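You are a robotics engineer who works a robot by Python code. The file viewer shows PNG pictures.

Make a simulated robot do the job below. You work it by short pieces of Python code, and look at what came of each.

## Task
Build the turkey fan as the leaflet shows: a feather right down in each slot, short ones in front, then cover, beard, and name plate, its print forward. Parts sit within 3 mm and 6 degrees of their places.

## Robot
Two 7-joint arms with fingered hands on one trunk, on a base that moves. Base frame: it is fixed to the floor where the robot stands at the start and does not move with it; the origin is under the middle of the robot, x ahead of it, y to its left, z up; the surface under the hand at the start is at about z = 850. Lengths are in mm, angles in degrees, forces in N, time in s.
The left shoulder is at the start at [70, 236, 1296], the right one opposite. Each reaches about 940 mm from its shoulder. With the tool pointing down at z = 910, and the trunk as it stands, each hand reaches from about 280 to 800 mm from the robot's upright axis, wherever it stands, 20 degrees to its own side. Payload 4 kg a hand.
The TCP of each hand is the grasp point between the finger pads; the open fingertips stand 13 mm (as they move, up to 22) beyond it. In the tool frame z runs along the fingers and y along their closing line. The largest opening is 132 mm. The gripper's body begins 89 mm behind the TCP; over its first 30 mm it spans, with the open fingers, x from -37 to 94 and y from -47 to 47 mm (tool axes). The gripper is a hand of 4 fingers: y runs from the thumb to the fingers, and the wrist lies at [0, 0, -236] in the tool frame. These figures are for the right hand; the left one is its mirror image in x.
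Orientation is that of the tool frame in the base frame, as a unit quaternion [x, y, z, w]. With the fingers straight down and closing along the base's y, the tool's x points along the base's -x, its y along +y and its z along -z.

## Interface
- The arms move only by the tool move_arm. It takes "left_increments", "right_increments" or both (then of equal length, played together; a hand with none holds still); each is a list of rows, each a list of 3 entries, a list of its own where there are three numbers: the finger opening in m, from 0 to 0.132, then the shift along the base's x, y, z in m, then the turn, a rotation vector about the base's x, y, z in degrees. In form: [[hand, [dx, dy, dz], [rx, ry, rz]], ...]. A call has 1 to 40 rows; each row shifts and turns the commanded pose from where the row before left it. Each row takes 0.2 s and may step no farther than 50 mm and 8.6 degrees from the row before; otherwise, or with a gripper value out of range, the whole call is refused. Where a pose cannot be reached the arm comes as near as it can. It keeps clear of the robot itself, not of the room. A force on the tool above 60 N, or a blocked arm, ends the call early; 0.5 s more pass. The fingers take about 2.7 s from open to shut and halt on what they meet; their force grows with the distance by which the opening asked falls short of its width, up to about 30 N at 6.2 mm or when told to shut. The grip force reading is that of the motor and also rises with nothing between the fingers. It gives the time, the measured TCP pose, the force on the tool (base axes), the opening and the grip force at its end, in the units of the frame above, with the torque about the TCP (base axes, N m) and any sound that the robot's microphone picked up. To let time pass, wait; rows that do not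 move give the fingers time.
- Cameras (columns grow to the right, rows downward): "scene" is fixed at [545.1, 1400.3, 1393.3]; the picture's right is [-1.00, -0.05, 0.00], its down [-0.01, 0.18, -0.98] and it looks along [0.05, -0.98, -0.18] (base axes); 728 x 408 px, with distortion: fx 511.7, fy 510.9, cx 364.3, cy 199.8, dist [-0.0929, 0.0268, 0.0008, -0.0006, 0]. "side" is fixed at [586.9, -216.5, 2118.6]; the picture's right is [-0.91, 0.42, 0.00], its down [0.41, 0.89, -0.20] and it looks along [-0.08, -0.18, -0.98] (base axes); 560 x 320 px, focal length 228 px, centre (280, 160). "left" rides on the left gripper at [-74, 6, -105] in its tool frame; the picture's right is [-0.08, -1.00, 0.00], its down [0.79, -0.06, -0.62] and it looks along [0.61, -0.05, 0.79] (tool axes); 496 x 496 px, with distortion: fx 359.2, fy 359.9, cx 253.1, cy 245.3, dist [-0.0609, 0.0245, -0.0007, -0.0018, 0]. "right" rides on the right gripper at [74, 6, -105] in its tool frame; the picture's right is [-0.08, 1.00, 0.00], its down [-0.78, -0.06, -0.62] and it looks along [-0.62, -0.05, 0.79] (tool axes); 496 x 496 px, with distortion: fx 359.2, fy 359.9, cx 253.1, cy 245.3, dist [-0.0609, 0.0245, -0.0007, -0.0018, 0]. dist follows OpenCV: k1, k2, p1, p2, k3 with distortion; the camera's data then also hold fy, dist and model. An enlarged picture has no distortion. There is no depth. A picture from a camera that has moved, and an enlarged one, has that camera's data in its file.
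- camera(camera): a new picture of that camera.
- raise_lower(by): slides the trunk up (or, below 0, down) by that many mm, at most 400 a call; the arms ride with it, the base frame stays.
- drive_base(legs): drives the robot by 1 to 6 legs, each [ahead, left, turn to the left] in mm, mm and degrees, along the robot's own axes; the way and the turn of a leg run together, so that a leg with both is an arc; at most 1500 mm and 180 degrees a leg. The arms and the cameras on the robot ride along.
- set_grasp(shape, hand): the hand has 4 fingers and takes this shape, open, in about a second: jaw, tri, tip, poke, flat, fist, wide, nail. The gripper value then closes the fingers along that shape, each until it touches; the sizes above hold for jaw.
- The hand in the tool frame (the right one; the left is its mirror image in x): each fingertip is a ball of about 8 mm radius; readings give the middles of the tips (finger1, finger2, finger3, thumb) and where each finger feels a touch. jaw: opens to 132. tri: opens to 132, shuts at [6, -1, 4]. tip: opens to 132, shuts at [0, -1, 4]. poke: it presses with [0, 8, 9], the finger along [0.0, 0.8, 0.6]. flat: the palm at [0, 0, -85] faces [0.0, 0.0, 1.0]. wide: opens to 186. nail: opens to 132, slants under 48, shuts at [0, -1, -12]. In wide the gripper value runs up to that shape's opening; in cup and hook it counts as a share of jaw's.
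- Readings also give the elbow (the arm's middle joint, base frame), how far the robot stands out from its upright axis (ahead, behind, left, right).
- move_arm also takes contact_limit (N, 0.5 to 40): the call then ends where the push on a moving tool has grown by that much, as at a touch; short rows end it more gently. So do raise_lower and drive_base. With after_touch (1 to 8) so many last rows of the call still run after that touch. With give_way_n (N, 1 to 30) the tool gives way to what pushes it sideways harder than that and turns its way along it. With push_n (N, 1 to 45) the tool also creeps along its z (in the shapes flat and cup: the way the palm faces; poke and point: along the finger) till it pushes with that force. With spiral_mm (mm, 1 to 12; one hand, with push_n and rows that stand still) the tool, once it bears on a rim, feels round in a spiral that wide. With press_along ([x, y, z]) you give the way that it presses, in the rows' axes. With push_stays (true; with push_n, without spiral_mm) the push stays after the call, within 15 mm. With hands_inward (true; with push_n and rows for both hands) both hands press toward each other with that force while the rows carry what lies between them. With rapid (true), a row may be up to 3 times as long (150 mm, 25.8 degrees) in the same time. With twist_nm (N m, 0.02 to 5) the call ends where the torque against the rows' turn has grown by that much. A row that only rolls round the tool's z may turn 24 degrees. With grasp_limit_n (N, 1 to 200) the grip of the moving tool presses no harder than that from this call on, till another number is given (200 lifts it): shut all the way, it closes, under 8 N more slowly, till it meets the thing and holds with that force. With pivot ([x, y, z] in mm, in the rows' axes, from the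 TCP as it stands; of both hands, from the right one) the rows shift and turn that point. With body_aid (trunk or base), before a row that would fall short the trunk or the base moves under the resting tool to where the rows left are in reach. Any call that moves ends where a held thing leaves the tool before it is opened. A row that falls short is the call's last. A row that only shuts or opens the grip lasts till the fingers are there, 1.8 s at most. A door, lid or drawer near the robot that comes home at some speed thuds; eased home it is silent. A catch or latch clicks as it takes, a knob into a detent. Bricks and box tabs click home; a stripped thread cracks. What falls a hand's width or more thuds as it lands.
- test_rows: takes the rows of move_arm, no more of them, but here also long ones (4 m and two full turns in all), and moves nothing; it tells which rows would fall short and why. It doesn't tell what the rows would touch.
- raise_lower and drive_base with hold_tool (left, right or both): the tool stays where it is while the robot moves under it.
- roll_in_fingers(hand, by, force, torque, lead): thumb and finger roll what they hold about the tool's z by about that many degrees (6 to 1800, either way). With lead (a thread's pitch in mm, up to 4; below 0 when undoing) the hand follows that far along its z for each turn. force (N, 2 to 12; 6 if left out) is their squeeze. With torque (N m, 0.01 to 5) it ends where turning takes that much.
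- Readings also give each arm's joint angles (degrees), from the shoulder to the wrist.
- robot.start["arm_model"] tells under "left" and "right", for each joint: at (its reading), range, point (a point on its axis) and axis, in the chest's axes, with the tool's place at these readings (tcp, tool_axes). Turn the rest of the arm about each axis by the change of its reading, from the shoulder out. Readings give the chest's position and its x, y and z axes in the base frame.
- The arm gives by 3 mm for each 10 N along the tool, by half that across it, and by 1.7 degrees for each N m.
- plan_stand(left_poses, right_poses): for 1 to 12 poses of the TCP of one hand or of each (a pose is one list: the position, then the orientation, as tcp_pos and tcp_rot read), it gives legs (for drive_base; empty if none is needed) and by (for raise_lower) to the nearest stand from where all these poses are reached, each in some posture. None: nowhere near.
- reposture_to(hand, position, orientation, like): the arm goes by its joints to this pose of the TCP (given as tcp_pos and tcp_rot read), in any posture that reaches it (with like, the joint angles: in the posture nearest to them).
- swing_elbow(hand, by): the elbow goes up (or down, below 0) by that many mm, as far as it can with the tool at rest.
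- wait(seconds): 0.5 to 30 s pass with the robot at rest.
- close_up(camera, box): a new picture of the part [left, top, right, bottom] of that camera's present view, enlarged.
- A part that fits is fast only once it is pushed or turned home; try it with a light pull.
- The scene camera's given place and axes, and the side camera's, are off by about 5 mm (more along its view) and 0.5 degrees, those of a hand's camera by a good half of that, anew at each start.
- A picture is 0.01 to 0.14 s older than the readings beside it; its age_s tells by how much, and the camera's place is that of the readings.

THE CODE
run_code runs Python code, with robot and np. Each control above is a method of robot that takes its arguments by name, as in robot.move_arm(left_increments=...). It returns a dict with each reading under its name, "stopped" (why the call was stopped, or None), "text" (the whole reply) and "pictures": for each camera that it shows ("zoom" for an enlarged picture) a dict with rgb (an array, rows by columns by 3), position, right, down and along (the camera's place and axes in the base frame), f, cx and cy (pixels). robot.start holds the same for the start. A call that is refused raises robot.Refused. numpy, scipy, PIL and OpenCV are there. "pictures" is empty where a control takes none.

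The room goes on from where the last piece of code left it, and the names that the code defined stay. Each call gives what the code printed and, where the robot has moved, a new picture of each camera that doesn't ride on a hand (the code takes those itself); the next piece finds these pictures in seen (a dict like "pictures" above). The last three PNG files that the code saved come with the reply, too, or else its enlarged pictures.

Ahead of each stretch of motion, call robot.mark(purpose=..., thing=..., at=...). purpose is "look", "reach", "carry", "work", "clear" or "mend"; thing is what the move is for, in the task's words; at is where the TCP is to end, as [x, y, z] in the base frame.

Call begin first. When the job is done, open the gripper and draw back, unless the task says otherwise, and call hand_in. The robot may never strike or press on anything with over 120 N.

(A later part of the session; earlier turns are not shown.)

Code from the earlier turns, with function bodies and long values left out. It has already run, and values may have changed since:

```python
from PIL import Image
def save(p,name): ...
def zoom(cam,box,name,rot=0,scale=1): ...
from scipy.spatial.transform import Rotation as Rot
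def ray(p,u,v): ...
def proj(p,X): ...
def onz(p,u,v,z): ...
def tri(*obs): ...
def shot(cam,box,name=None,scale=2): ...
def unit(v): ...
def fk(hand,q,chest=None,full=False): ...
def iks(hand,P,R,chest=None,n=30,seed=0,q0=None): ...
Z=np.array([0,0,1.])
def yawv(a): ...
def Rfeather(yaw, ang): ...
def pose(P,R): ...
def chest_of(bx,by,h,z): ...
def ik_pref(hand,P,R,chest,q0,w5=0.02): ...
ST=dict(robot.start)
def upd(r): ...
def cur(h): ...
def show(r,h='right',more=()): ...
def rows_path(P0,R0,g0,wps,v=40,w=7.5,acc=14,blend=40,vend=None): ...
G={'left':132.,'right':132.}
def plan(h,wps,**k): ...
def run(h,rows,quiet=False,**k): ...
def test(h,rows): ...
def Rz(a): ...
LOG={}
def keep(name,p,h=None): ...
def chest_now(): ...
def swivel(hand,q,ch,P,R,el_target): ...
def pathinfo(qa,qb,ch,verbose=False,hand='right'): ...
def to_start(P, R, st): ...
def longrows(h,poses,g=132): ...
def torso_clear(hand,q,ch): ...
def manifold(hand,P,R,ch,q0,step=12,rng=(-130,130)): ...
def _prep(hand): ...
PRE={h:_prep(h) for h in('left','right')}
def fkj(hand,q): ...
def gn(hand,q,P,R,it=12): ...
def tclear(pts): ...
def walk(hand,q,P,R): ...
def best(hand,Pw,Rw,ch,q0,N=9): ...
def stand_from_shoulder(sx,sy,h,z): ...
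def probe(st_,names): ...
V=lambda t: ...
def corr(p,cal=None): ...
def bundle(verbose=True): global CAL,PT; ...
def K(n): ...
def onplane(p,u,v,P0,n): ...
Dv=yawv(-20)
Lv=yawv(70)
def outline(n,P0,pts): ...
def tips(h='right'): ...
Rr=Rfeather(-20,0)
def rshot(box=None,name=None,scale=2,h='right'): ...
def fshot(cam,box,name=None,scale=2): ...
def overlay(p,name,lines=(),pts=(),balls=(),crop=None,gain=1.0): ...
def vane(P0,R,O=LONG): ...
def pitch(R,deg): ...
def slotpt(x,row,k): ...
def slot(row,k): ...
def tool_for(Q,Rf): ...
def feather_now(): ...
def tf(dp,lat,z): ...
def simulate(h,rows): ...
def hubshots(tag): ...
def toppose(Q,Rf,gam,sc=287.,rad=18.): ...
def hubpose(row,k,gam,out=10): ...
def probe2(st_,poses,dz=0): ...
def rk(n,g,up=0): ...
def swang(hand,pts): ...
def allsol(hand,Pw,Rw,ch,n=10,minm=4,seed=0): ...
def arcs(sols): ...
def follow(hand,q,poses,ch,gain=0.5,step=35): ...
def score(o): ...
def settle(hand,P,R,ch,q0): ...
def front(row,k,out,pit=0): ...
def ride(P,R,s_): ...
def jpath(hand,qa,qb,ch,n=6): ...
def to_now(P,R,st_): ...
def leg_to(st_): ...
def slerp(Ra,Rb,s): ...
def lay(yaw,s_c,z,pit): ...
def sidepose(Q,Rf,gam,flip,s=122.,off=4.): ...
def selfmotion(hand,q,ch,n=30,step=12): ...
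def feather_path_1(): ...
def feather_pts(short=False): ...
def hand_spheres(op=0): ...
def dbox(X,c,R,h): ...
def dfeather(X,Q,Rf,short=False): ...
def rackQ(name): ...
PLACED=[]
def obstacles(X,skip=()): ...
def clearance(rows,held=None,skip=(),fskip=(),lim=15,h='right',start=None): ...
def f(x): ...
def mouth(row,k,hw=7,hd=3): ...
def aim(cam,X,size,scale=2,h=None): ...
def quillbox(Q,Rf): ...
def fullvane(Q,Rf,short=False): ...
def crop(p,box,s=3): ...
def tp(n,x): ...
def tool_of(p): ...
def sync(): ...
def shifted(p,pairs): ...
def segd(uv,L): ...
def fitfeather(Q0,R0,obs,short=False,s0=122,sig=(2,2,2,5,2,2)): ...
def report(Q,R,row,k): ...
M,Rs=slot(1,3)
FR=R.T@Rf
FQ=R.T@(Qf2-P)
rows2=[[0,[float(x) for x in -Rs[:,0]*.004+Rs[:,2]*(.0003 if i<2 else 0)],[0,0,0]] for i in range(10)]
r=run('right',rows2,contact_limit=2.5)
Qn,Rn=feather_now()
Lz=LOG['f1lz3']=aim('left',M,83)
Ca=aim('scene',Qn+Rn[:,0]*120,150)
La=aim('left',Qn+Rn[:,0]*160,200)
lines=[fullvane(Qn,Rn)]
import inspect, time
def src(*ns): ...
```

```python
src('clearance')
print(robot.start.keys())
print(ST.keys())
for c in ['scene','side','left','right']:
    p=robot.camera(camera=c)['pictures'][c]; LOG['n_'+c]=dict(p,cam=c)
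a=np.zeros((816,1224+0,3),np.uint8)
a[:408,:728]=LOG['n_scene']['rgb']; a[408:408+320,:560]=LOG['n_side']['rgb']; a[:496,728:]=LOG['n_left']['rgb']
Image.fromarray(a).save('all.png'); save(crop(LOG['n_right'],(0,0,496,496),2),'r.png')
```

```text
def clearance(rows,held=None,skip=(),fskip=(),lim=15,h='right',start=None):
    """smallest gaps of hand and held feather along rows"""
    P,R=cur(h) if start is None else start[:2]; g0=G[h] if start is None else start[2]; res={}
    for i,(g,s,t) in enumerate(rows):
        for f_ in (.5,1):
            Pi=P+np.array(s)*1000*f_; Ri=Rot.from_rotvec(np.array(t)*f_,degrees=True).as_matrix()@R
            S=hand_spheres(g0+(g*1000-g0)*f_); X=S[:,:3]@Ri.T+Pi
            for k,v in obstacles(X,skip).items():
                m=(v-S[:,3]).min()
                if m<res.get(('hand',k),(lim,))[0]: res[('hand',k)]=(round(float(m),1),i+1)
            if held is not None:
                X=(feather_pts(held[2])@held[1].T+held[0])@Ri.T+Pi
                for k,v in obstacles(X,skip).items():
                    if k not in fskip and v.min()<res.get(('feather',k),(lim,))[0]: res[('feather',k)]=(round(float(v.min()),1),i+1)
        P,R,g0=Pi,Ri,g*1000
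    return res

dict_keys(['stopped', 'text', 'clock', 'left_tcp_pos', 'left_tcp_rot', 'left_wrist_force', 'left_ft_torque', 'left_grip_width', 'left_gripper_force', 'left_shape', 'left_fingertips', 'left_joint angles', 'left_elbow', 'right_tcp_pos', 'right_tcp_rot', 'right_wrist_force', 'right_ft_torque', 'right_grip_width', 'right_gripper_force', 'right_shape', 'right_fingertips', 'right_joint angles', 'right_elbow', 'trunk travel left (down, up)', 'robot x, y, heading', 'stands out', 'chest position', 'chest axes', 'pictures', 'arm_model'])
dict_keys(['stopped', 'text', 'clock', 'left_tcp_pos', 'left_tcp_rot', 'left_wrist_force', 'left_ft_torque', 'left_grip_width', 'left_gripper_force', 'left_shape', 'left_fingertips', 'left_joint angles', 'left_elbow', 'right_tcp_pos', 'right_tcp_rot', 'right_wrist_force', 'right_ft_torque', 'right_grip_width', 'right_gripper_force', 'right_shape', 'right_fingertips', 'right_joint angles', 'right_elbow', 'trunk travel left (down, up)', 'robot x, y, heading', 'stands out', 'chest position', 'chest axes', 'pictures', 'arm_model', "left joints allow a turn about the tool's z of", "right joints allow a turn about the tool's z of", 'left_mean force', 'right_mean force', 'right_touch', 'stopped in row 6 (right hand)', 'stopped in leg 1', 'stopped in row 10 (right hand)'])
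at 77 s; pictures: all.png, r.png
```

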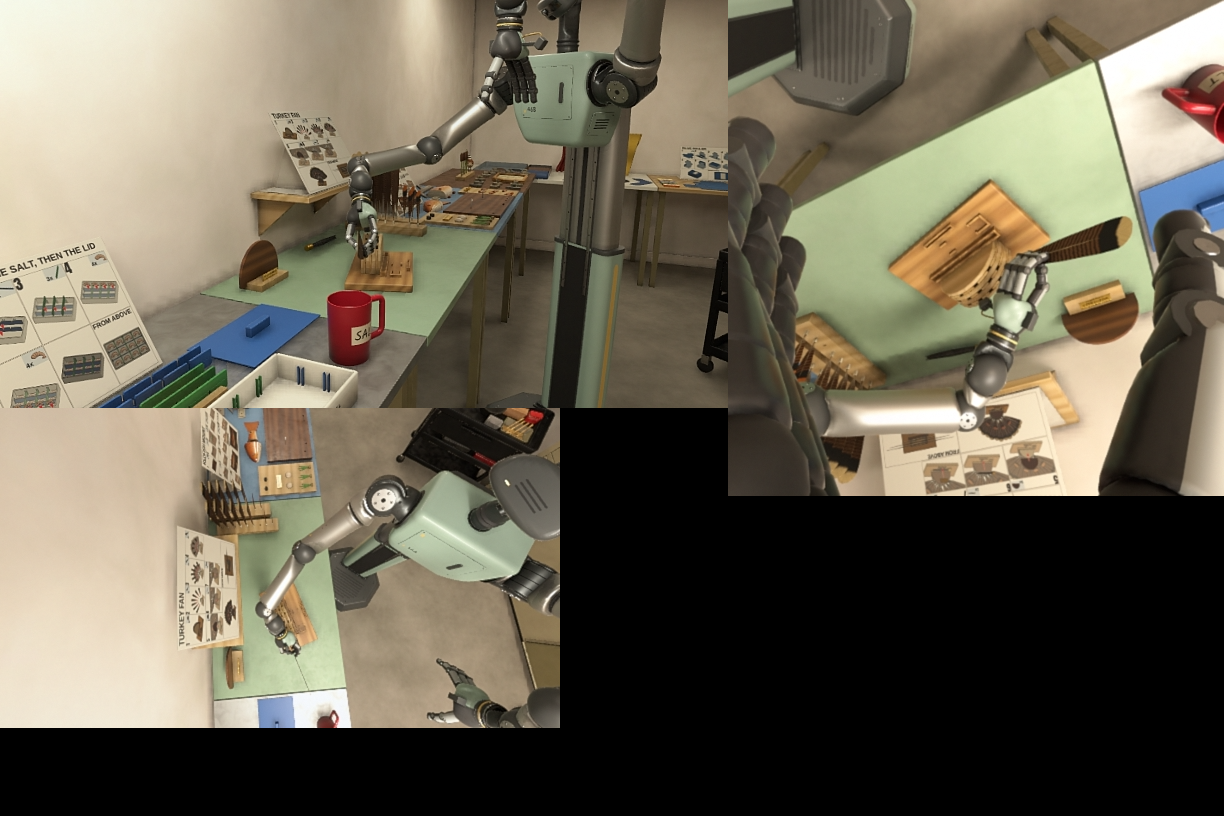

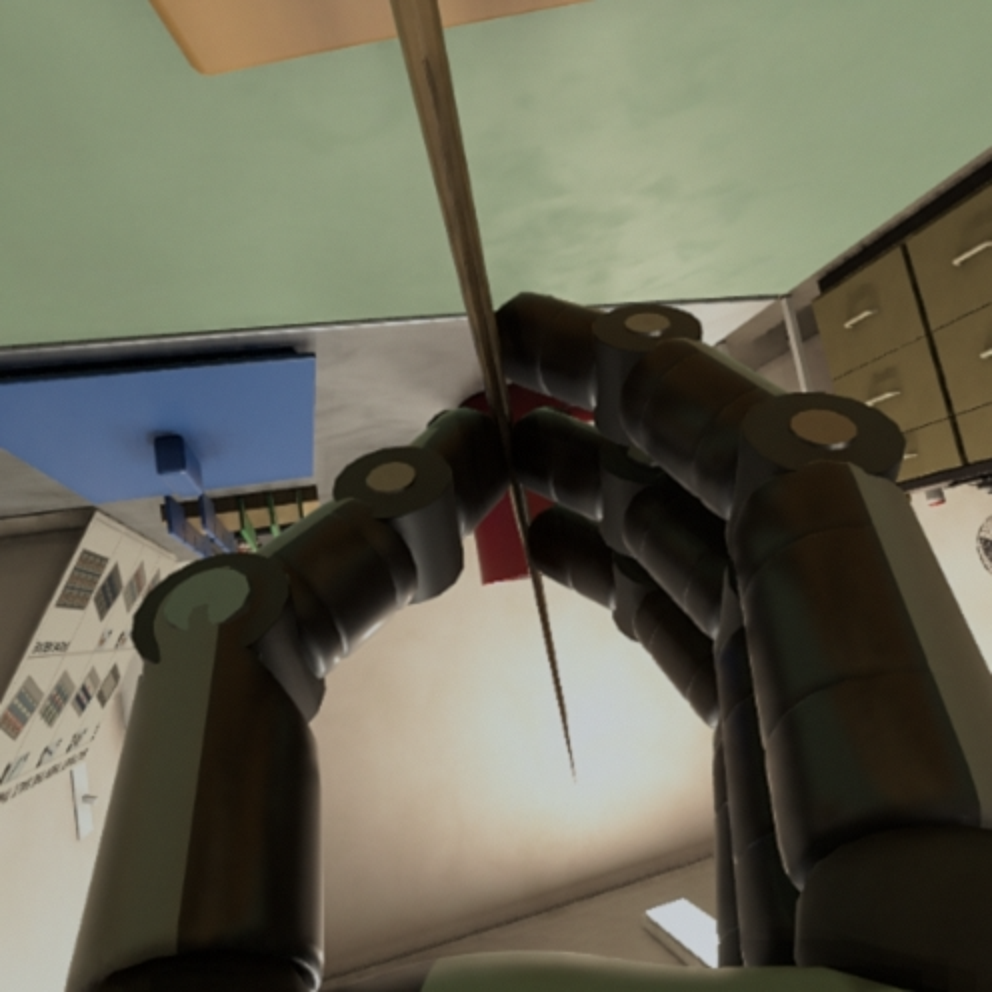

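```python
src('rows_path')
P,R=sync(); print(P,R.round(3)); print(((tips()-P)@R).round(1))
import re
s_=inspect.getsource(obstacles).replace('R_[:,0]*26','R_[:,0]*30'); exec(s_)
NT=unit(np.array([-0.076,-0.991,-0.107]))
def tilt_to(n): 
    ax=np.cross(n,[0,-1,0]); return Rot.from_rotvec(unit(ax)*np.arcsin(np.linalg.norm(ax))).as_matrix()
def pinchpose(Q,Rf,gam,n=None,sc=287.,rad=18.):
    n=NT if n is None else n
    P,R=toppose(Q,Rf,gam,sc,rad); C=P+R@[0,-1,4.5]; R2=R@tilt_to(n); return C-R2@[0,-1,4.5],R2
def static(P,R,op,skip=(),lim=15):
    S=hand_spheres(op); X=S[:,:3]@R.T+P
    return {k:round(float((v-S[:,3]).min()),1) for k,v in obstacles(X,skip).items() if (v-S[:,3]).min()<lim}
for g in (20,30,45,60):
    print(g,static(*pinchpose(rackQ('A1'),Rr,g),14,skip=('A1',)),static(*toppose(rackQ('A1'),Rr,g),14,skip=('A1',)))
```

```text
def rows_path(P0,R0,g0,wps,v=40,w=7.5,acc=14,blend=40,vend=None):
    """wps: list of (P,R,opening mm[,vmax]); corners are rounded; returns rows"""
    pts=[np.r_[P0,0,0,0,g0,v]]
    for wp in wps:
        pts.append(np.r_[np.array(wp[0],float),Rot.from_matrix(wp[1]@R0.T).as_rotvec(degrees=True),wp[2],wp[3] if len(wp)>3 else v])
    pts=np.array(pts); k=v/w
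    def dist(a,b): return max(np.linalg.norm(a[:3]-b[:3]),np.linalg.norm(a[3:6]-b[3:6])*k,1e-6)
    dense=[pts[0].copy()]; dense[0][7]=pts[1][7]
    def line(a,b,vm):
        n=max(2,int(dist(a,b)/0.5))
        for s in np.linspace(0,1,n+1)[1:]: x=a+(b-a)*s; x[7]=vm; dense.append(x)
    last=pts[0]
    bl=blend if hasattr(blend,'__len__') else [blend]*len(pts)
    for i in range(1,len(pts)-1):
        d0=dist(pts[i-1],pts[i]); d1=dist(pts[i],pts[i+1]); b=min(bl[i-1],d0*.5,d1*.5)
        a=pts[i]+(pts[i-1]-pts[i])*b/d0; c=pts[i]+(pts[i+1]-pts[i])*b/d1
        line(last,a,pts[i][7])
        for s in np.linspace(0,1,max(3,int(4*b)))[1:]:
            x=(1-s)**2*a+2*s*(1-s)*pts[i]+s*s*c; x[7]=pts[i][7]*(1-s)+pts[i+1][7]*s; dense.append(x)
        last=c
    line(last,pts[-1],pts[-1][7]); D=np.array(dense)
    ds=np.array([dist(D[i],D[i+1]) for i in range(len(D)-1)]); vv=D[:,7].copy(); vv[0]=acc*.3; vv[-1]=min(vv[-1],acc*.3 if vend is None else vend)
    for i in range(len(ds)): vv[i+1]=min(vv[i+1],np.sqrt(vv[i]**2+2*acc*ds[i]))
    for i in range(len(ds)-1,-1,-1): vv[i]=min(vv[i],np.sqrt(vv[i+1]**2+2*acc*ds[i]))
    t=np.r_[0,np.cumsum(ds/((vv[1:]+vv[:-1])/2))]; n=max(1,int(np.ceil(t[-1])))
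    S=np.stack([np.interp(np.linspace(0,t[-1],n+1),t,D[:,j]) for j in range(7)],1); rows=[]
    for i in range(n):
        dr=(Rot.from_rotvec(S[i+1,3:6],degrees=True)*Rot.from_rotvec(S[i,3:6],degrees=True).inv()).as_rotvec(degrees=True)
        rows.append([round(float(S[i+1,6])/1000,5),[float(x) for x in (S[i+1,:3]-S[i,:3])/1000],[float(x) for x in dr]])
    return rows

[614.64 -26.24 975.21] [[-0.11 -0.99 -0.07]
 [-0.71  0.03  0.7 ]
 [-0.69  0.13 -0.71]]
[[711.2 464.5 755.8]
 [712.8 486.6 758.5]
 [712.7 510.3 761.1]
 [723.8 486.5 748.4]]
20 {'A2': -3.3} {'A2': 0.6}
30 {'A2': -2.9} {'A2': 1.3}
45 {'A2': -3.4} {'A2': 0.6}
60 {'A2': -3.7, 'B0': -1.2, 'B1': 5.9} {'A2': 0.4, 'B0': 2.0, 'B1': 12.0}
at 77 s; pictures: none, as the robot has not moved
```

```python
print(tips())
def grabpose(n,g,up=0,fr=4.,tilt=1.,rad=19.,sc=287.):
    P,R=pinchpose(rackQ(n),Rr,g,n=unit(NT*tilt+np.array([0,-1,0])*(1-tilt)),rad=rad,sc=sc); return P+Z*up-Dv*fr,R
for g in (45,52,60):
  for tl in (0,.5,1):
    print(g,tl,static(*grabpose('A1',g,tilt=tl),14,skip=()))
P0,R0=cur('right')
for g in (45,52,60):
    M_,R_=slot(1,2)
    poses=[(P0-R0[:,2]*60,R0),(np.array([590,-250,1200]),slerp(R0,grabpose('A1',g)[1],.5)),grabpose('A1',g,60),grabpose('A1',g),grabpose('A1',g,40),pinchpose(*front(1,0,30),g),pinchpose(*front(1,2,15),g),pinchpose(*front(1,2,-30),g)]
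    print(g,robot.test_rows(right_increments=longrows('right',poses))['text'])
    o=follow('right',ST['right_joint angles'],poses,chest_now())
    for x in o: print('   ',x[0].round(0),round(x[1],1),round(x[2]),round(x[3]),x[4].round(0))
```

```text
[[ 22.7   4.5   5. ]
 [  0.4   5.8   4.7]
 [-23.3   8.3   6. ]
 [  0.   -9.1   4.3]]
code9:3: RuntimeWarning: invalid value encountered in divide
  def unit(v): v=np.array(v,float); return v/np.linalg.norm(v)
45 0 {}
45 0.5 {'A1': 1.2, 'A2': 2.0}
45 1 {'A1': 1.1, 'A2': -0.0}
52 0 {}
52 0.5 {'A1': 1.2, 'A2': 1.9}
52 1 {'A1': 1.2, 'A2': -0.2, 'B0': 13.9}
60 0 {}
60 0.5 {'A1': 1.2, 'A2': 1.7, 'B0': 1.4, 'B1': 12.0}
60 1 {'A1': 1.1, 'A2': -0.3, 'B0': -0.6, 'B1': 9.0}
45 right hand would fall short: row 7, 8 (row 7: joint 3 at its end (1 is at the shoulder); short by 34.0 mm and 5.0 degrees; another posture of the arm reaches the last pose; with body_aid the robot looks for a place from which the rows are in reach)
right fingertips at the last pose, as now bent (base frame): [[609.0, 30.0, 1157.0], [611.0, 53.0, 1157.0], [612.0, 76.0, 1158.0], [626.0, 51.0, 1157.0]]
    [ 40.  31. -26.  61. -72.  -9. -59.] 0.0 11 72 [ 405. -439. 1244.]
    [ 26.  73. -18. 105. -66.  15. -24.] 0.1 10 86 [ 361. -651. 1374.]
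    [ 34. 118. -90.  71.  -2.  80. -29.] 0.1 25 113 [ 226. -719. 1571.]
    [ 39. 112. -97.  68.  -1.  76. -32.] 0.0 32 119 [ 240. -725. 1534.]
    [ 35. 116. -92.  70.  -1.  78. -30.] 0.0 31 118 [ 231. -721. 1559.]
    [-30. 121.  18. 101. -18.  42.   2.] 0.0 24 112 [ 382. -595. 1606.]
    [-66. 147.  41.  58. -50.  48.  15.] 470.4 0 82 [ 465. -409. 1559.]
    [-66. 147.  41.  60. -49.  45.  13.] 421.5 0 82 [ 466. -409. 1559.]
52 right hand would fall short: row 7 (row 7: joint 3 at its end (1 is at the shoulder); short by 7.0 mm and 1.0 degrees; another posture of the arm reaches the last pose; with body_aid the robot looks for a place from which the rows are in reach)
right fingertips at the last pose, as now bent (base frame): [[609.0, 28.0, 1154.0], [611.0, 51.0, 1157.0], [612.0, 74.0, 1161.0], [626.0, 49.0, 1157.0]]
    [ 40.  31. -26.  61. -72.  -9. -59.] 0.0 11 72 [ 405. -439. 1244.]
    [ 18.  73. -11. 105. -63.  16. -26.] 0.0 10 86 [ 351. -658. 1367.]
    [-66.  59.  78.  58. -54. 100. -87.] 590.4 0 114 [ 170. -742. 1390.]
    [-66.  63.  56.  59.  39.  92.  -4.] 506.2 0 111 [ 189. -739. 1386.]
    [-65.  72.  33.  39.  80. 114.  53.] 54.6 0 118 [ 239. -729. 1396.]
    [-31. 142. -15. 100.  40.  38.  25.] 680.4 0 82 [ 386. -509. 1672.]
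    [-66. 147.  42.  61. -43.  45.  16.] 406.2 0 82 [ 465. -408. 1560.]
    [-66. 147.  44.  63. -45.  41.  12.] 355.3 0 82 [ 465. -408. 1561.]
60 every row is in reach
right fingertips at the last pose, as now bent (base frame): [[609.0, 26.0, 1150.0], [611.0, 49.0, 1157.0], [612.0, 71.0, 1163.0], [626.0, 47.0, 1156.0]]
    [ 40.  31. -26.  61. -72.  -9. -59.] 0.0 11 72 [ 405. -439. 1244.]
    [ 10.  72.  -4. 105. -60.  18. -28.] 0.0 11 86 [ 339. -664. 1356.]
    [-66.  63.  69.  56. -26. 101. -61.] 637.9 0 114 [ 194. -740. 1395.]
    [-57.  71.  18.  36.  59. 105.  25.] 174.2 0 116 [ 235. -726. 1377.]
    [-60.  70.  31.  38.  66. 112.  38.] 0.0 3 122 [ 230. -729. 1384.]
    [-33. 133. -12. 100.  39.  38.  20.] 562.0 0 98 [ 391. -550. 1638.]
    [-66. 147.  45.  64. -37.  41.  16.] 332.8 0 82 [ 465. -408. 1561.]
    [-66. 147.  46.  67. -38.  37.  12.] 282.6 0 82 [ 465. -407. 1561.]
at 77 s; pictures: scene, side
```

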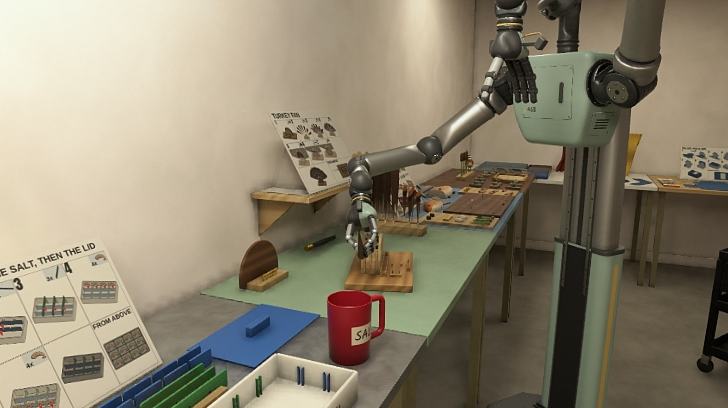

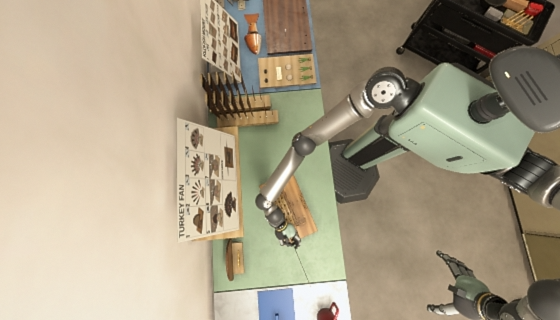

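```python
def tilt_to(n): 
    ax=np.cross(n,[0,-1,0]); s=np.linalg.norm(ax)
    return np.eye(3) if s<1e-9 else Rot.from_rotvec(ax/s*np.arcsin(s)).as_matrix()
NT=unit(np.array([0,-1,-0.025]))
def chain(h,rows,poses,g=0):
    P,R=simulate(h,rows)[-1] if rows else cur(h); out=list(rows)
    for Pn,Rn in poses:
        out.append([g/1000,[float(x) for x in (np.array(Pn)-P)/1000],[float(x) for x in Rot.from_matrix(Rn@R.T).as_rotvec(degrees=True)]]); P,R=np.array(Pn),Rn
    return out
def T(rows,h='right'):
    t=robot.test_rows(**{h+'_increments':rows})['text'].split('\n')[0]
    for a,b in [('hand would fall short','SHORT'),('with body_aid the robot looks for a place from which the rows are in reach',''),('(1 is at the shoulder)',''),('another posture of the arm reaches the last pose','alt posture')]: t=t.replace(a,b)
    return '%d rows: %s'%(len(rows),t)
P0,R0=cur('right'); G['right']=22
for g in (50,54,57):
    Pg,Rg=grabpose('A1',g,fr=3)
    wps=[(P0-R0[:,2]*45,R0,22,20),(np.array([590,-190,1130]),slerp(R0,Rg,.25),20),(Pg+Z*75+Lv*70-Dv*20,slerp(R0,Rg,.9),14),(Pg+Z*36,Rg,14)]
    rows=plan('right',wps,v=45,w=8,blend=[25,120,50])
    print(g,static(Pg,Rg,14),clearance(rows))
    print(T(chain('right',rows,[(Pg,Rg),(Pg+Z*40,Rg),pinchpose(*front(1,0,30),g),pinchpose(*front(1,2,15),g),pinchpose(*front(1,2,-32),g)])))
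G['right']=0
```

```text
50 {'A1': 2.2, 'A2': 2.4} {('hand', 'hub'): (8.4, 1), ('hand', 'A1'): (9.4, 21)}
26 rows: right SHORT: row 16, 17, 18, 19, 20, 21, 22, 23, 24, 25, 26 (row 16: joint 1, 5 at its end ; short by 19.0 mm and 0.0 degrees; alt posture; )
54 {'A1': 2.2, 'A2': 2.3, 'B0': 13.0} {('hand', 'hub'): (8.4, 1), ('hand', 'A1'): (8.8, 21)}
26 rows: right SHORT: row 16, 17, 18, 19, 20, 21, 22, 23, 24, 25, 26 (row 16: joint 1, 5 at its end ; short by 11.0 mm and 0.0 degrees; alt posture; )
57 {'A1': 2.2, 'A2': 2.1, 'B0': 7.6} {('hand', 'hub'): (8.4, 1), ('hand', 'A1'): (8.3, 21)}
26 rows: right SHORT: row 16, 17, 18, 19, 20, 21, 22, 23, 24, 25, 26 (row 16: joint 1, 5 at its end ; short by 5.0 mm and 0.0 degrees; alt posture; )
at 77 s; pictures: scene, side
```

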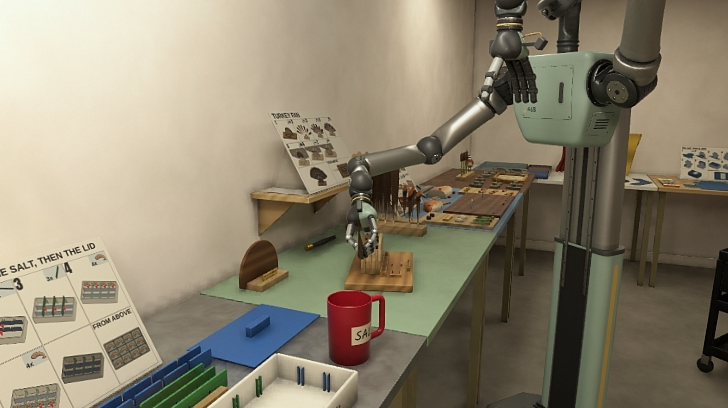

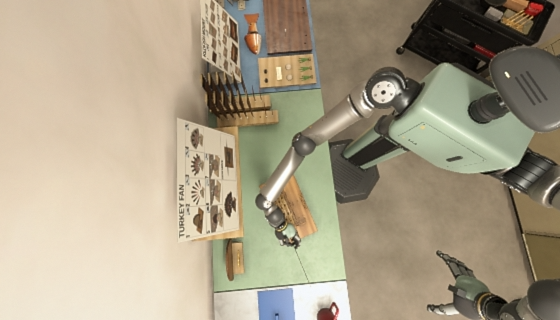

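```python
print(PRE['right'][7].T, PRE['right'][0].round(2), PRE['right'][1].round(0), PRE['right'][4])
ch=chest_now()
for g in (30,45,55):
    print('rack',g,arcs(allsol('right',*grabpose('A1',g),ch)))
    print('slot',g,arcs(allsol('right',*pinchpose(*front(1,2,10),g),ch)))
for n,g,k in [('A2',45,1),('A2',25,1),('A3',30,0),('A3',10,0),('B0',0,-1),('B1',-15,-2),('B2',-30,-3)]:
    print(n,g,'rack',arcs(allsol('right',*grabpose(n,g),ch)))
    print('     slot',k,arcs(allsol('right',*pinchpose(*front(1,k,10),g),ch)))
```

```text
[[ -66.  -23. -147.    2.  -84. -115. -172.]
 [ 170.  147.  147.  144.   84.  115.  172.]] [[ 0.   -1.    0.  ]
 [ 0.78 -0.   -0.62]
 [ 0.62  0.06  0.78]
 [ 0.76 -0.31 -0.58]
 [ 0.34 -0.57  0.75]
 [ 0.86  0.52  0.  ]
 [ 0.   -0.   -1.  ]] [[  67. -161.    1.]
 [  67. -234.    1.]
 [ 132. -228.   82.]
 [ 276. -243.  279.]
 [ 130. -475.  211.]
 [ 161. -525.  159.]
 [ 161. -525.  104.]] [141.27  -3.3   72.15 130.33  60.91  48.14  31.14]
rack 30 -178..171 m13 [152, 61, 97, 73, 71, 43, 11] | -116..164 m30 [48, 117, -83, 79, -49, 52, -63]
slot 30 
rack 45 -158..-130 m36 [30, 111, -106, 67, 46, 68, -2]
slot 45 
rack 55 -161..-131 m35 [66, 112, -110, 63, -23, 80, -56]
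slot 55 172..-158 m18 [102, -3, -127, 33, -65, 43, -13] | -53..-107 m10 [77, -6, 8, 18, -74, -90, -70]
A2 45 rack -160..-132 m40 [37, 106, -106, 58, 41, 74, -2]
     slot 1 -104..-136 m26 [116, 36, -116, 82, -58, 27, -4]
A2 25 rack -174..163 m18 [148, 60, 103, 68, 65, 46, 14] | 163..-122 m34 [34, 113, -71, 73, -49, 52, -62]
     slot 1 -144..-152 m14 [119, 11, -133, 62, -68, 44, -9]
A3 30 rack -163..-163 m13 [154, 74, 110, 47, 71, 58, 26] | -144..-162 m39 [19, 108, -65, 60, -38, 64, -58]
     slot 0 -92..-120 m22 [124, 62, -117, 99, -61, 27, -14] | 158..158 m9 [136, -3, 137, 97, 70, 23, 45] | -133..-144 m14 [-31, 133, 19, 103, -26, 36, 2] | -105..-122 m23 [-42, 123, 42, 101, -48, 32, -8]
A3 10 rack -170..163 m30 [136, 50, 111, 71, 53, 43, 13] | 150..-126 m33 [5, 113, -47, 71, -51, 44, -55]
     slot 0 -118..-134 m14 [132, 40, -133, 90, -66, 35, -10] | -119..-135 m9 [-51, 138, 54, 89, -72, 32, -12]
B0 0 rack 125..125 m5 [109, 48, 92, 72, 79, 18, 19] | -130..139 m28 [21, 118, -65, 79, -55, 34, -62]
     slot -1 146..173 m16 [138, 6, 130, 102, 62, 32, 28] | -110..-100 m10 [140, 73, -134, 100, -73, 27, -29] | -102..-150 m29 [-21, 118, 16, 103, -54, 35, -22]
B1 -15 rack 112..105 m10 [97, 38, 92, 72, 73, 16, 27] | -171..-177 m12 [158, 52, 128, 81, -29, 36, -37] | -138..140 m28 [-7, 118, -45, 77, -55, 28, -53]
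     slot -2 -97..-97 m5 [-59, 87, 63, 92, -79, 24, -55] | -162..153 m20 [133, 29, 126, 96, 62, 33, 10] | -98..-97 m6 [104, 92, -101, 92, -78, 25, -55] | -171..-99 m36 [2, 110, -24, 98, -43, 39, -40]
B2 -30 rack 169..89 m39 [102, 32, 105, 73, 44, 32, 22]
     slot -3 -105..-117 m21 [-45, 85, 26, 74, -62, 37, -74] | -121..-179 m47 [2, 97, -39, 79, -36, 46, -58]
at 77 s; pictures: none, as the robot has not moved
```

```python
G['right']=22; t0=time.time()
for g in (55,58):
  Pg,Rg=grabpose('A1',g,fr=3)
  tail=[(Pg,Rg),(Pg+Z*40,Rg),pinchpose(*front(1,0,30),g),pinchpose(*front(1,2,15),g),pinchpose(*front(1,2,-32),g)]
  for mid,fs in [((590,-250,1200),.5),((560,-300,1220),.6),((600,-330,1230),.8),((540,-300,1200),.3),((600,-300,1200),.7),((500,-300,1230),.5)]:
    wps=[(P0-R0[:,2]*45,R0,22,20),(np.array(mid,float),slerp(R0,Rg,fs),20),(Pg+Z*70+Lv*50,Rg,14),(Pg+Z*36,Rg,14)]
    rows=plan('right',wps,v=45,w=8,blend=[25,120,50])
    print(g,mid,fs,T(chain('right',rows,tail)))
G['right']=0; print(time.time()-t0)
```

```text
55 (590, -250, 1200) 0.5 27 rows: right SHORT: row 17, 18, 19, 20, 21, 22, 23, 24, 25, 26, 27 (row 17: joint 1, 5 at its end ; short by 5.0 mm and 0.0 degrees; alt posture; )
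55 (560, -300, 1220) 0.6 27 rows: right SHORT: row 17, 18, 19, 20, 21, 22, 23, 24, 25, 26, 27 (row 17: joint 1, 5 at its end ; short by 8.0 mm and 0.0 degrees; alt posture; )
55 (600, -330, 1230) 0.8 27 rows: right SHORT: row 18, 19, 20, 21, 22, 23, 24, 25, 26, 27 (row 18: joint 1, 5 at its end ; short by 44.0 mm and 0.0 degrees; alt posture; )
55 (540, -300, 1200) 0.3 26 rows: right SHORT: row 16, 17, 18, 19, 20, 21, 22, 23, 24, 25, 26 (row 16: joint 1, 5 at its end ; short by 9.0 mm and 0.0 degrees; alt posture; )
55 (600, -300, 1200) 0.7 26 rows: right SHORT: row 17, 18, 19, 20, 21, 22, 23, 24, 25, 26 (row 17: joint 1, 5 at its end ; short by 35.0 mm and 0.0 degrees; alt posture; )
55 (500, -300, 1230) 0.5 27 rows: right SHORT: row 17, 18, 19, 20, 21, 22, 23, 24, 25, 26, 27 (row 17: joint 1, 5 at its end ; short by 16.0 mm and 0.0 degrees; alt posture; )
58 (590, -250, 1200) 0.5 27 rows: right SHORT: row 18, 19, 20, 21, 22, 23, 24, 25, 26, 27 (row 18: joint 1, 5 at its end ; short by 41.0 mm and 1.0 degrees; alt posture; )
58 (560, -300, 1220) 0.6 27 rows: right SHORT: row 18, 19, 20, 21, 22, 23, 24, 25, 26, 27 (row 18: joint 1, 5 at its end ; short by 44.0 mm and 1.0 degrees; alt posture; )
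58 (600, -330, 1230) 0.8 27 rows: right SHORT: row 18, 19, 20, 21, 22, 23, 24, 25, 26, 27 (row 18: joint 1, 5 at its end ; short by 38.0 mm and 0.0 degrees; alt posture; )
58 (540, -300, 1200) 0.3 26 rows: right SHORT: row 17, 18, 19, 20, 21, 22, 23, 24, 25, 26 (row 17: joint 1, 5 at its end ; short by 46.0 mm and 2.0 degrees; alt posture; )
58 (600, -300, 1200) 0.7 26 rows: right SHORT: row 17, 18, 19, 20, 21, 22, 23, 24, 25, 26 (row 17: joint 1, 5 at its end ; short by 29.0 mm and 0.0 degrees; alt posture; )
58 (500, -300, 1230) 0.5 27 rows: right SHORT: row 17, 18, 19, 20, 21, 22, 23, 24, 25, 26, 27 (row 17: joint 1, 5 at its end ; short by 8.0 mm and 0.0 degrees; alt posture; )
8.137432098388672
at 77 s; pictures: scene, side
```

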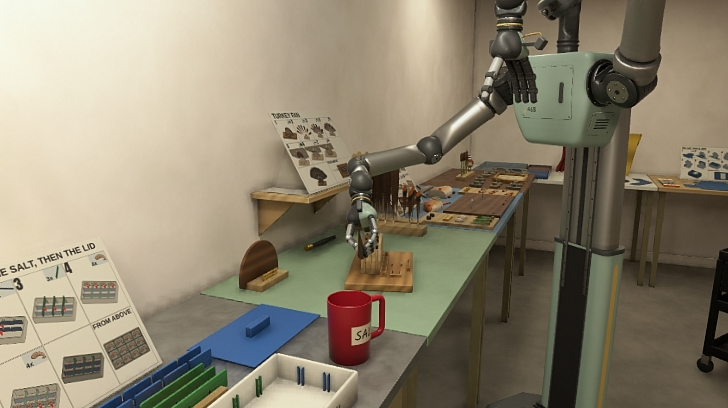

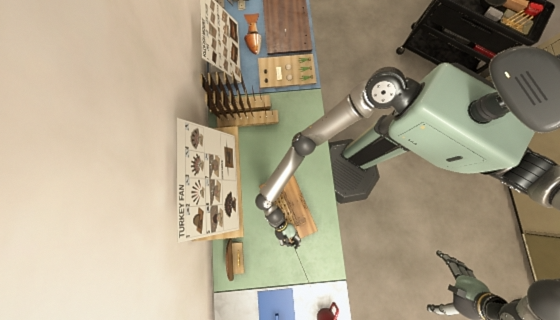

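```python
G['right']=22; t0=time.time(); rng=np.random.default_rng(1); res=[]
g=56; Pg,Rg=grabpose('A1',g,fr=3)
tail=[(Pg,Rg),(Pg+Z*40,Rg),pinchpose(*front(1,0,30),g),pinchpose(*front(1,2,15),g),pinchpose(*front(1,2,-32),g)]
def tiltR(yaw,t): return pinchpose(np.zeros(3),Rfeather(yaw,0),t)[1]
for i in range(60):
    mid=np.array([rng.uniform(500,680),rng.uniform(-400,-100),rng.uniform(1130,1330)]); yw=rng.uniform(-25,5); tl=rng.uniform(15,60)
    wps=[(P0-R0[:,2]*45,R0,22,20),(mid,tiltR(yw,tl),20),(Pg+Z*70+Lv*40,Rg,14),(Pg+Z*36,Rg,14)]
    rows=plan('right',wps,v=45,w=8,blend=[25,120,50]); t=T(chain('right',rows,tail)); res.append((mid,yw,tl,t))
    print(mid.round(0),round(yw),round(tl),t[:14],t[t.find('('):][:60] if '(' in t else 'OK')
G['right']=0; print(time.time()-t0)
```

```text
[ 592. -115. 1159.] 3 29 27 rows: every OK
[ 576. -152. 1212.] -9 16 27 rows: every OK
[ 636. -239. 1196.] -1 29 27 rows: every OK
[ 582. -360. 1211.] -19 27 26 rows: every OK
[ 635. -316. 1227.] 4 58 27 rows: every OK
[ 630. -238. 1185.] -20 59 27 rows: right (row 18: joint 1, 5 at its end ; short by 29.0 mm and 0.0 de
[ 593. -365. 1255.] -2 43 27 rows: every OK
[ 665. -388. 1236.] -11 18 27 rows: every OK
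[ 615. -144. 1249.] -17 53 28 rows: right (row 19: joint 1, 5 at its end ; short by 38.0 mm and 0.0 de
[ 592. -247. 1281.] -21 52 28 rows: right (row 19: joint 1, 5 at its end ; short by 45.0 mm and 0.0 de
[ 623. -164. 1168.] -1 24 27 rows: every OK
[ 515. -143. 1302.] 1 36 29 rows: every OK
[ 549. -398. 1259.] -3 53 27 rows: right (row 16: joint 1, 5 at its end ; short by 6.0 mm and 0.0 deg
[ 551. -335. 1258.] -1 58 27 rows: right (row 17: joint 1, 5 at its end ; short by 34.0 mm and 1.0 de
[ 527. -255. 1309.] -12 42 28 rows: every OK
[ 504. -198. 1314.] 0 55 29 rows: right (row 19: joint 1, 5 at its end ; short by 41.0 mm and 1.0 de
[ 619. -326. 1284.] -19 52 27 rows: right (row 18: joint 1, 5 at its end ; short by 46.0 mm and 0.0 de
[ 511. -152. 1163.] -14 29 27 rows: every OK
[ 624. -346. 1209.] -25 27 26 rows: every OK
[ 576. -368. 1257.] -14 48 27 rows: right (row 17: joint 1, 5 at its end ; short by 20.0 mm and 0.0 de
[ 618. -271. 1303.] -6 51 28 rows: right (row 18: joint 1, 5 at its end ; short by 33.0 mm and 1.0 de
[ 562. -237. 1169.] 5 26 26 rows: every OK
[ 546. -378. 1182.] -2 46 26 rows: right (row 16: joint 1, 5 at its end ; short by 20.0 mm and 1.0 de
[ 523. -287. 1214.] -5 36 27 rows: every OK
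[ 606. -148. 1275.] -14 35 29 rows: every OK
[ 566. -367. 1171.] -16 29 26 rows: every OK
[ 556. -227. 1324.] -2 51 29 rows: every OK
[ 637. -221. 1314.] -4 38 29 rows: every OK
[ 514. -253. 1173.] -21 38 26 rows: right (row 17: joint 1, 5 at its end ; short by 32.0 mm and 1.0 de
[ 641. -311. 1284.] -9 22 28 rows: every OK
[ 674. -280. 1189.] 0 21 27 rows: every OK
[ 632. -344. 1208.] -18 53 26 rows: right (row 17: joint 1, 5 at its end ; short by 29.0 mm and 0.0 de
[ 570. -108. 1255.] -4 38 29 rows: every OK
[ 556. -281. 1318.] -19 59 28 rows: right (row 18: joint 1, 5 at its end ; short by 7.0 mm and 0.0 deg
[ 636. -292. 1258.] -14 32 27 rows: every OK
[ 591. -395. 1229.] 4 28 26 rows: every OK
[ 635. -267. 1172.] 2 16 26 rows: every OK
[ 555. -100. 1182.] 0 42 28 rows: every OK
[ 645. -211. 1203.] -2 16 27 rows: every OK
[ 580. -288. 1225.] -21 25 27 rows: every OK
[ 601. -284. 1288.] -7 54 28 rows: right (row 18: joint 1, 5 at its end ; short by 29.0 mm and 1.0 de
[ 632. -219. 1188.] -2 26 27 rows: every OK
[ 514. -111. 1238.] -2 39 29 rows: every OK
[ 610. -390. 1167.] -5 41 26 rows: every OK
[ 529. -114. 1161.] -10 21 27 rows: every OK
[ 629. -317. 1157.] -24 23 26 rows: every OK
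[ 535. -239. 1220.] 4 58 27 rows: right (row 17: joint 1, 5 at its end ; short by 23.0 mm and 1.0 de
[ 643. -199. 1299.] 3 16 29 rows: every OK
[ 521. -292. 1149.] -7 27 26 rows: every OK
[ 548. -314. 1150.] -3 44 26 rows: right (row 16: joint 1, 5 at its end ; short by 7.0 mm and 0.0 deg
[ 609. -390. 1216.] -4 22 26 rows: every OK
[ 569. -394. 1146.] -19 34 26 rows: right (row 17: joint 1, 5 at its end ; short by 34.0 mm and 2.0 de
[ 583. -135. 1193.] -24 52 27 rows: right (row 18: joint 1, 5 at its end ; short by 24.0 mm and 1.0 de
[ 511. -372. 1323.] -2 30 28 rows: every OK
[ 524. -284. 1198.] 1 34 27 rows: every OK
[ 515. -122. 1254.] -21 20 29 rows: every OK
[ 584. -372. 1256.] -7 16 27 rows: right (row 13: joint 5 at its end ; short by 26.0 mm and 2.0 degre
[ 645. -164. 1313.] -5 46 29 rows: every OK
[ 529. -393. 1143.] 4 44 26 rows: right (row 16: joint 1, 5 at its end ; short by 27.0 mm and 2.0 de
[ 670. -295. 1281.] -23 22 28 rows: every OK
34.961238622665405
at 77 s; pictures: scene, side
```

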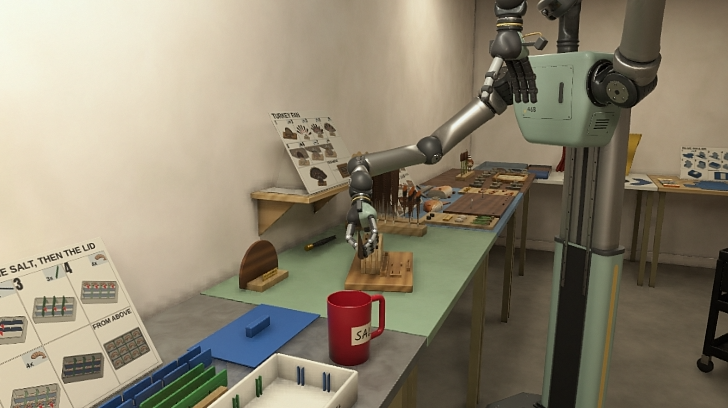

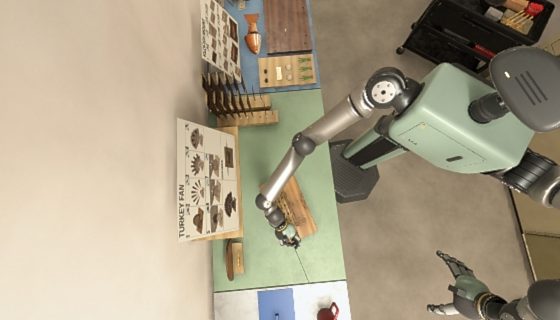

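```python
PLACED.append((1,3))
G['right']=22; g=56; Pg,Rg=grabpose('A1',g,fr=3)
wps=[(P0-R0[:,2]*45,R0,22,20),(np.array([600,-250,1195.]),tiltR(-4,27),20),(Pg+Z*70+Lv*40,Rg,14),(Pg+Z*36,Rg,14)]
rows=plan('right',wps,v=45,w=8,blend=[25,120,50])
print(clearance(rows),T(chain('right',rows,tail)))
robot.mark(purpose='clear',thing='feather 1',at=[float(x) for x in P0-R0[:,2]*45])
run('right',[[0.022,[0,0,0],[0,0,0]]])
robot.mark(purpose='reach',thing='long feather 2',at=[float(x) for x in Pg])
run('right',rows); print(Pg+Z*36); print(sync()[0])
p=rshot(); LOG['a1h']=p
overlay(crop(p,(0,0,496,496),2),'r.png',lines=[fullvane(rackQ(n),Rr) for n in ('A1','A2')],gain=1.5)
p=aim('left',slot(1,3)[0],83); overlay(p,'l.png',lines=[mouth(1,3),mouth(1,2)]+quillbox(*front(1,3,-30)))
```

```text
{('hand', 'hub'): (8.2, 1), ('hand', (1, 3)): (7.5, 1), ('hand', 'A1'): (8.5, 22)} 27 rows: every row is in reach
stop: None | t 78.4 | P [614.2 -26.8 974.2] x [-0.108, -0.716, -0.689] z [-0.072, 0.697, -0.713] | F [0.5, -0.1, 0.7] T [0.0, -0.02, 0.0] | w 22.8 g 0.0 | q [40.8, 23.2, -24.7, 51.6, -67.7, -13.8, -67.8]
   > left_mean force: [-0.05, 0.06, -0.17]
   > right_mean force: [-0.09, 0.09, 0.0]
   > right joints allow a turn about the tool's z of: [310.0, -180.0]
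stop: None | t 83.6 | P [ 508.7 -741.3 1193.1] x [-0.192, -0.527, -0.828] z [0.257, 0.787, -0.56] | F [0.3, 0.4, 0.5] T [-0.02, -0.01, -0.03] | w 15.5 g 0.1 | q [60.2, 114.9, -103.1, 65.8, -23.2, 81.4, -53.0]
   > right joints allow a turn about the tool's z of: [280.0, -210.0]
[ 508.2  -740.47 1194.15]
[ 508.4  -741.07 1193.96]
at 84 s; pictures: scene, side, r.png, l.png
```

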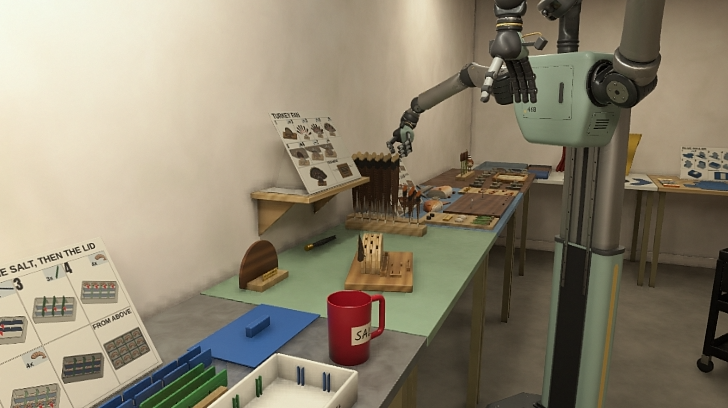

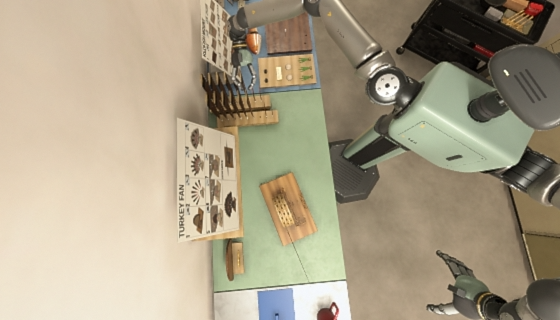

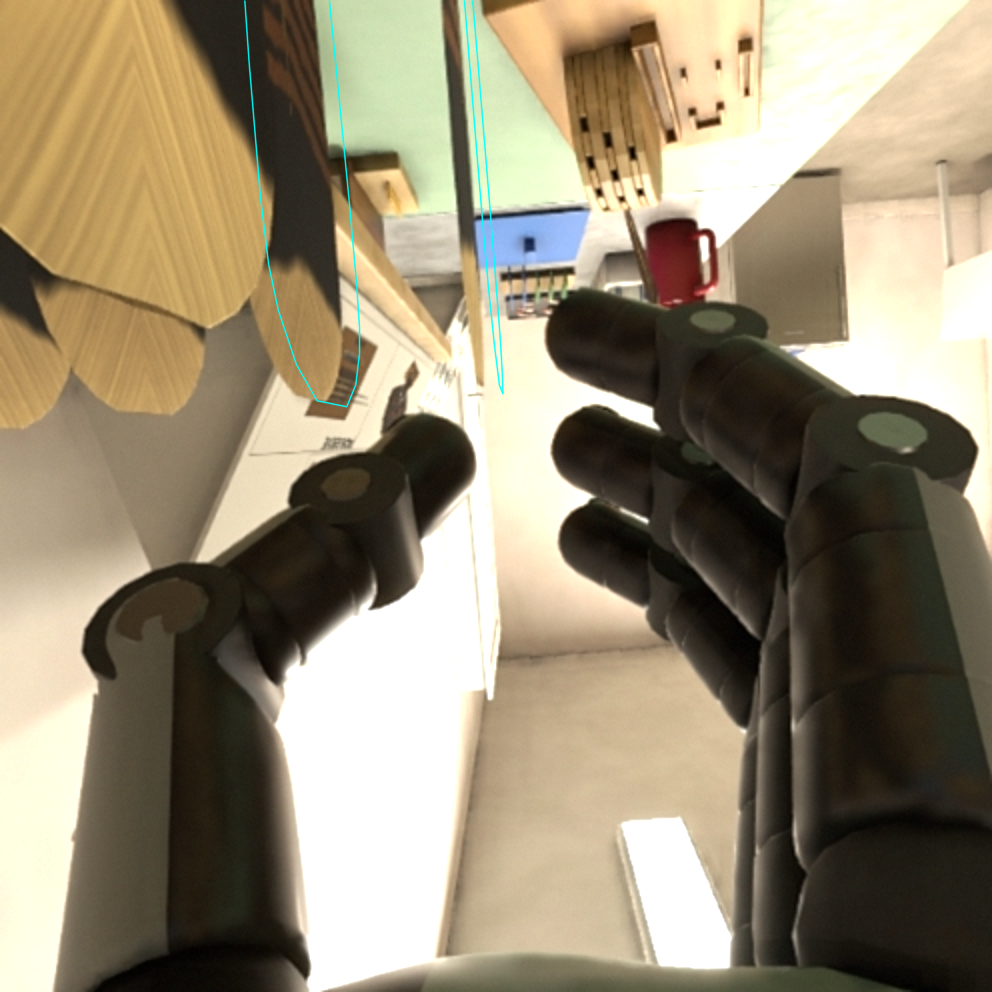

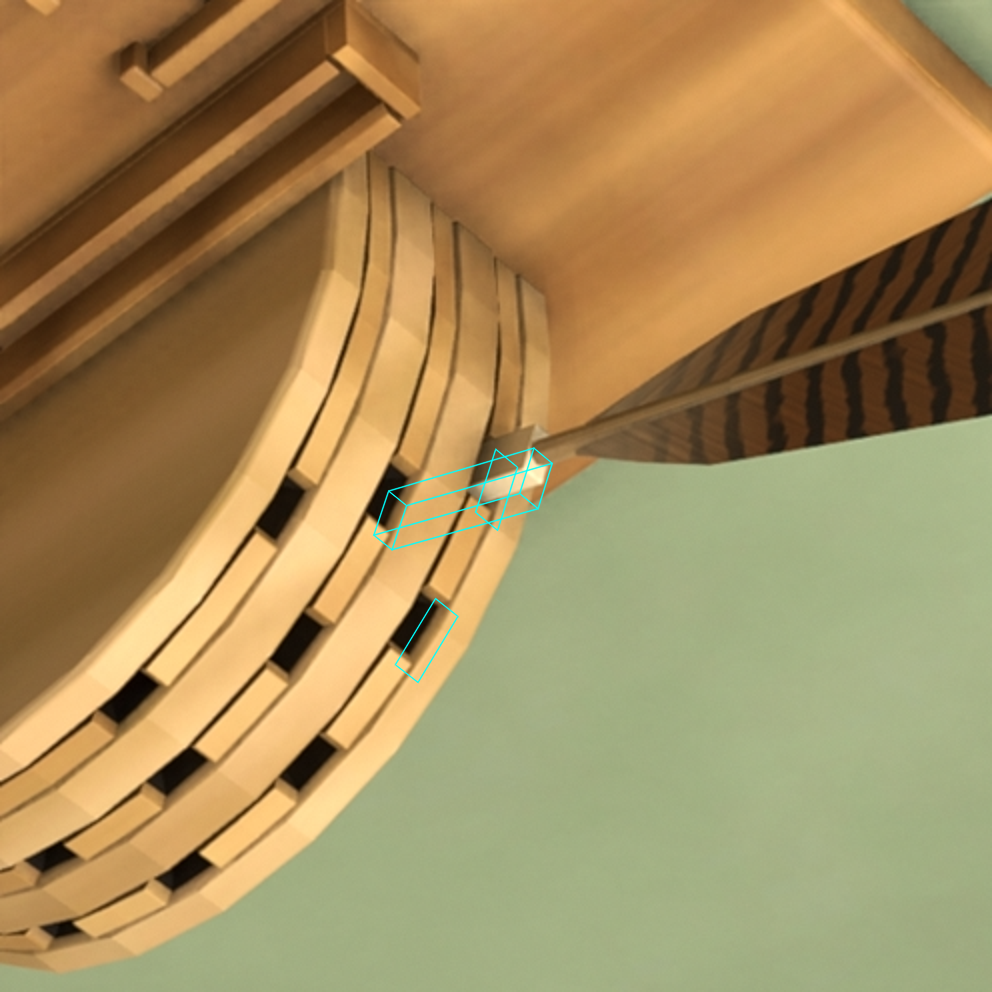

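```python
DOFF={'A':3.7,'B':3.7}
def rackQ(name):
    i=int(name[2])-2 if name[1]=='s' else int(name[1])
    return (tf(698.6+36.1*i+DOFF['A'],-502.5,884.) if name[0]=='A' else tf(754.3+36.1*i+DOFF['B'],-600.4,884.))-Z*26
p=LOG['a1h']; P,R=sync(); print(tips())
balls=[(P+R@t,8) for t in tips()]
overlay(crop(p,(0,0,330,330),3),'r.png',lines=[fullvane(rackQ(n),Rr) for n in ('A1','A2','B0','B1','B2')],balls=balls,gain=1.0)
p=aim('scene',rackQ('A2')+Z*280,121); overlay(p,'c.png',lines=[fullvane(rackQ(n),Rr) for n in ('A1','A2','A3','A6')],balls=balls)
```

```text
[[ 22.9  14.6   4.9]
 [ -0.3  15.1   5.4]
 [-22.8  14.    4.7]
 [ -0.3 -16.4   2.7]]
at 84 s; pictures: r.png, c.png
```

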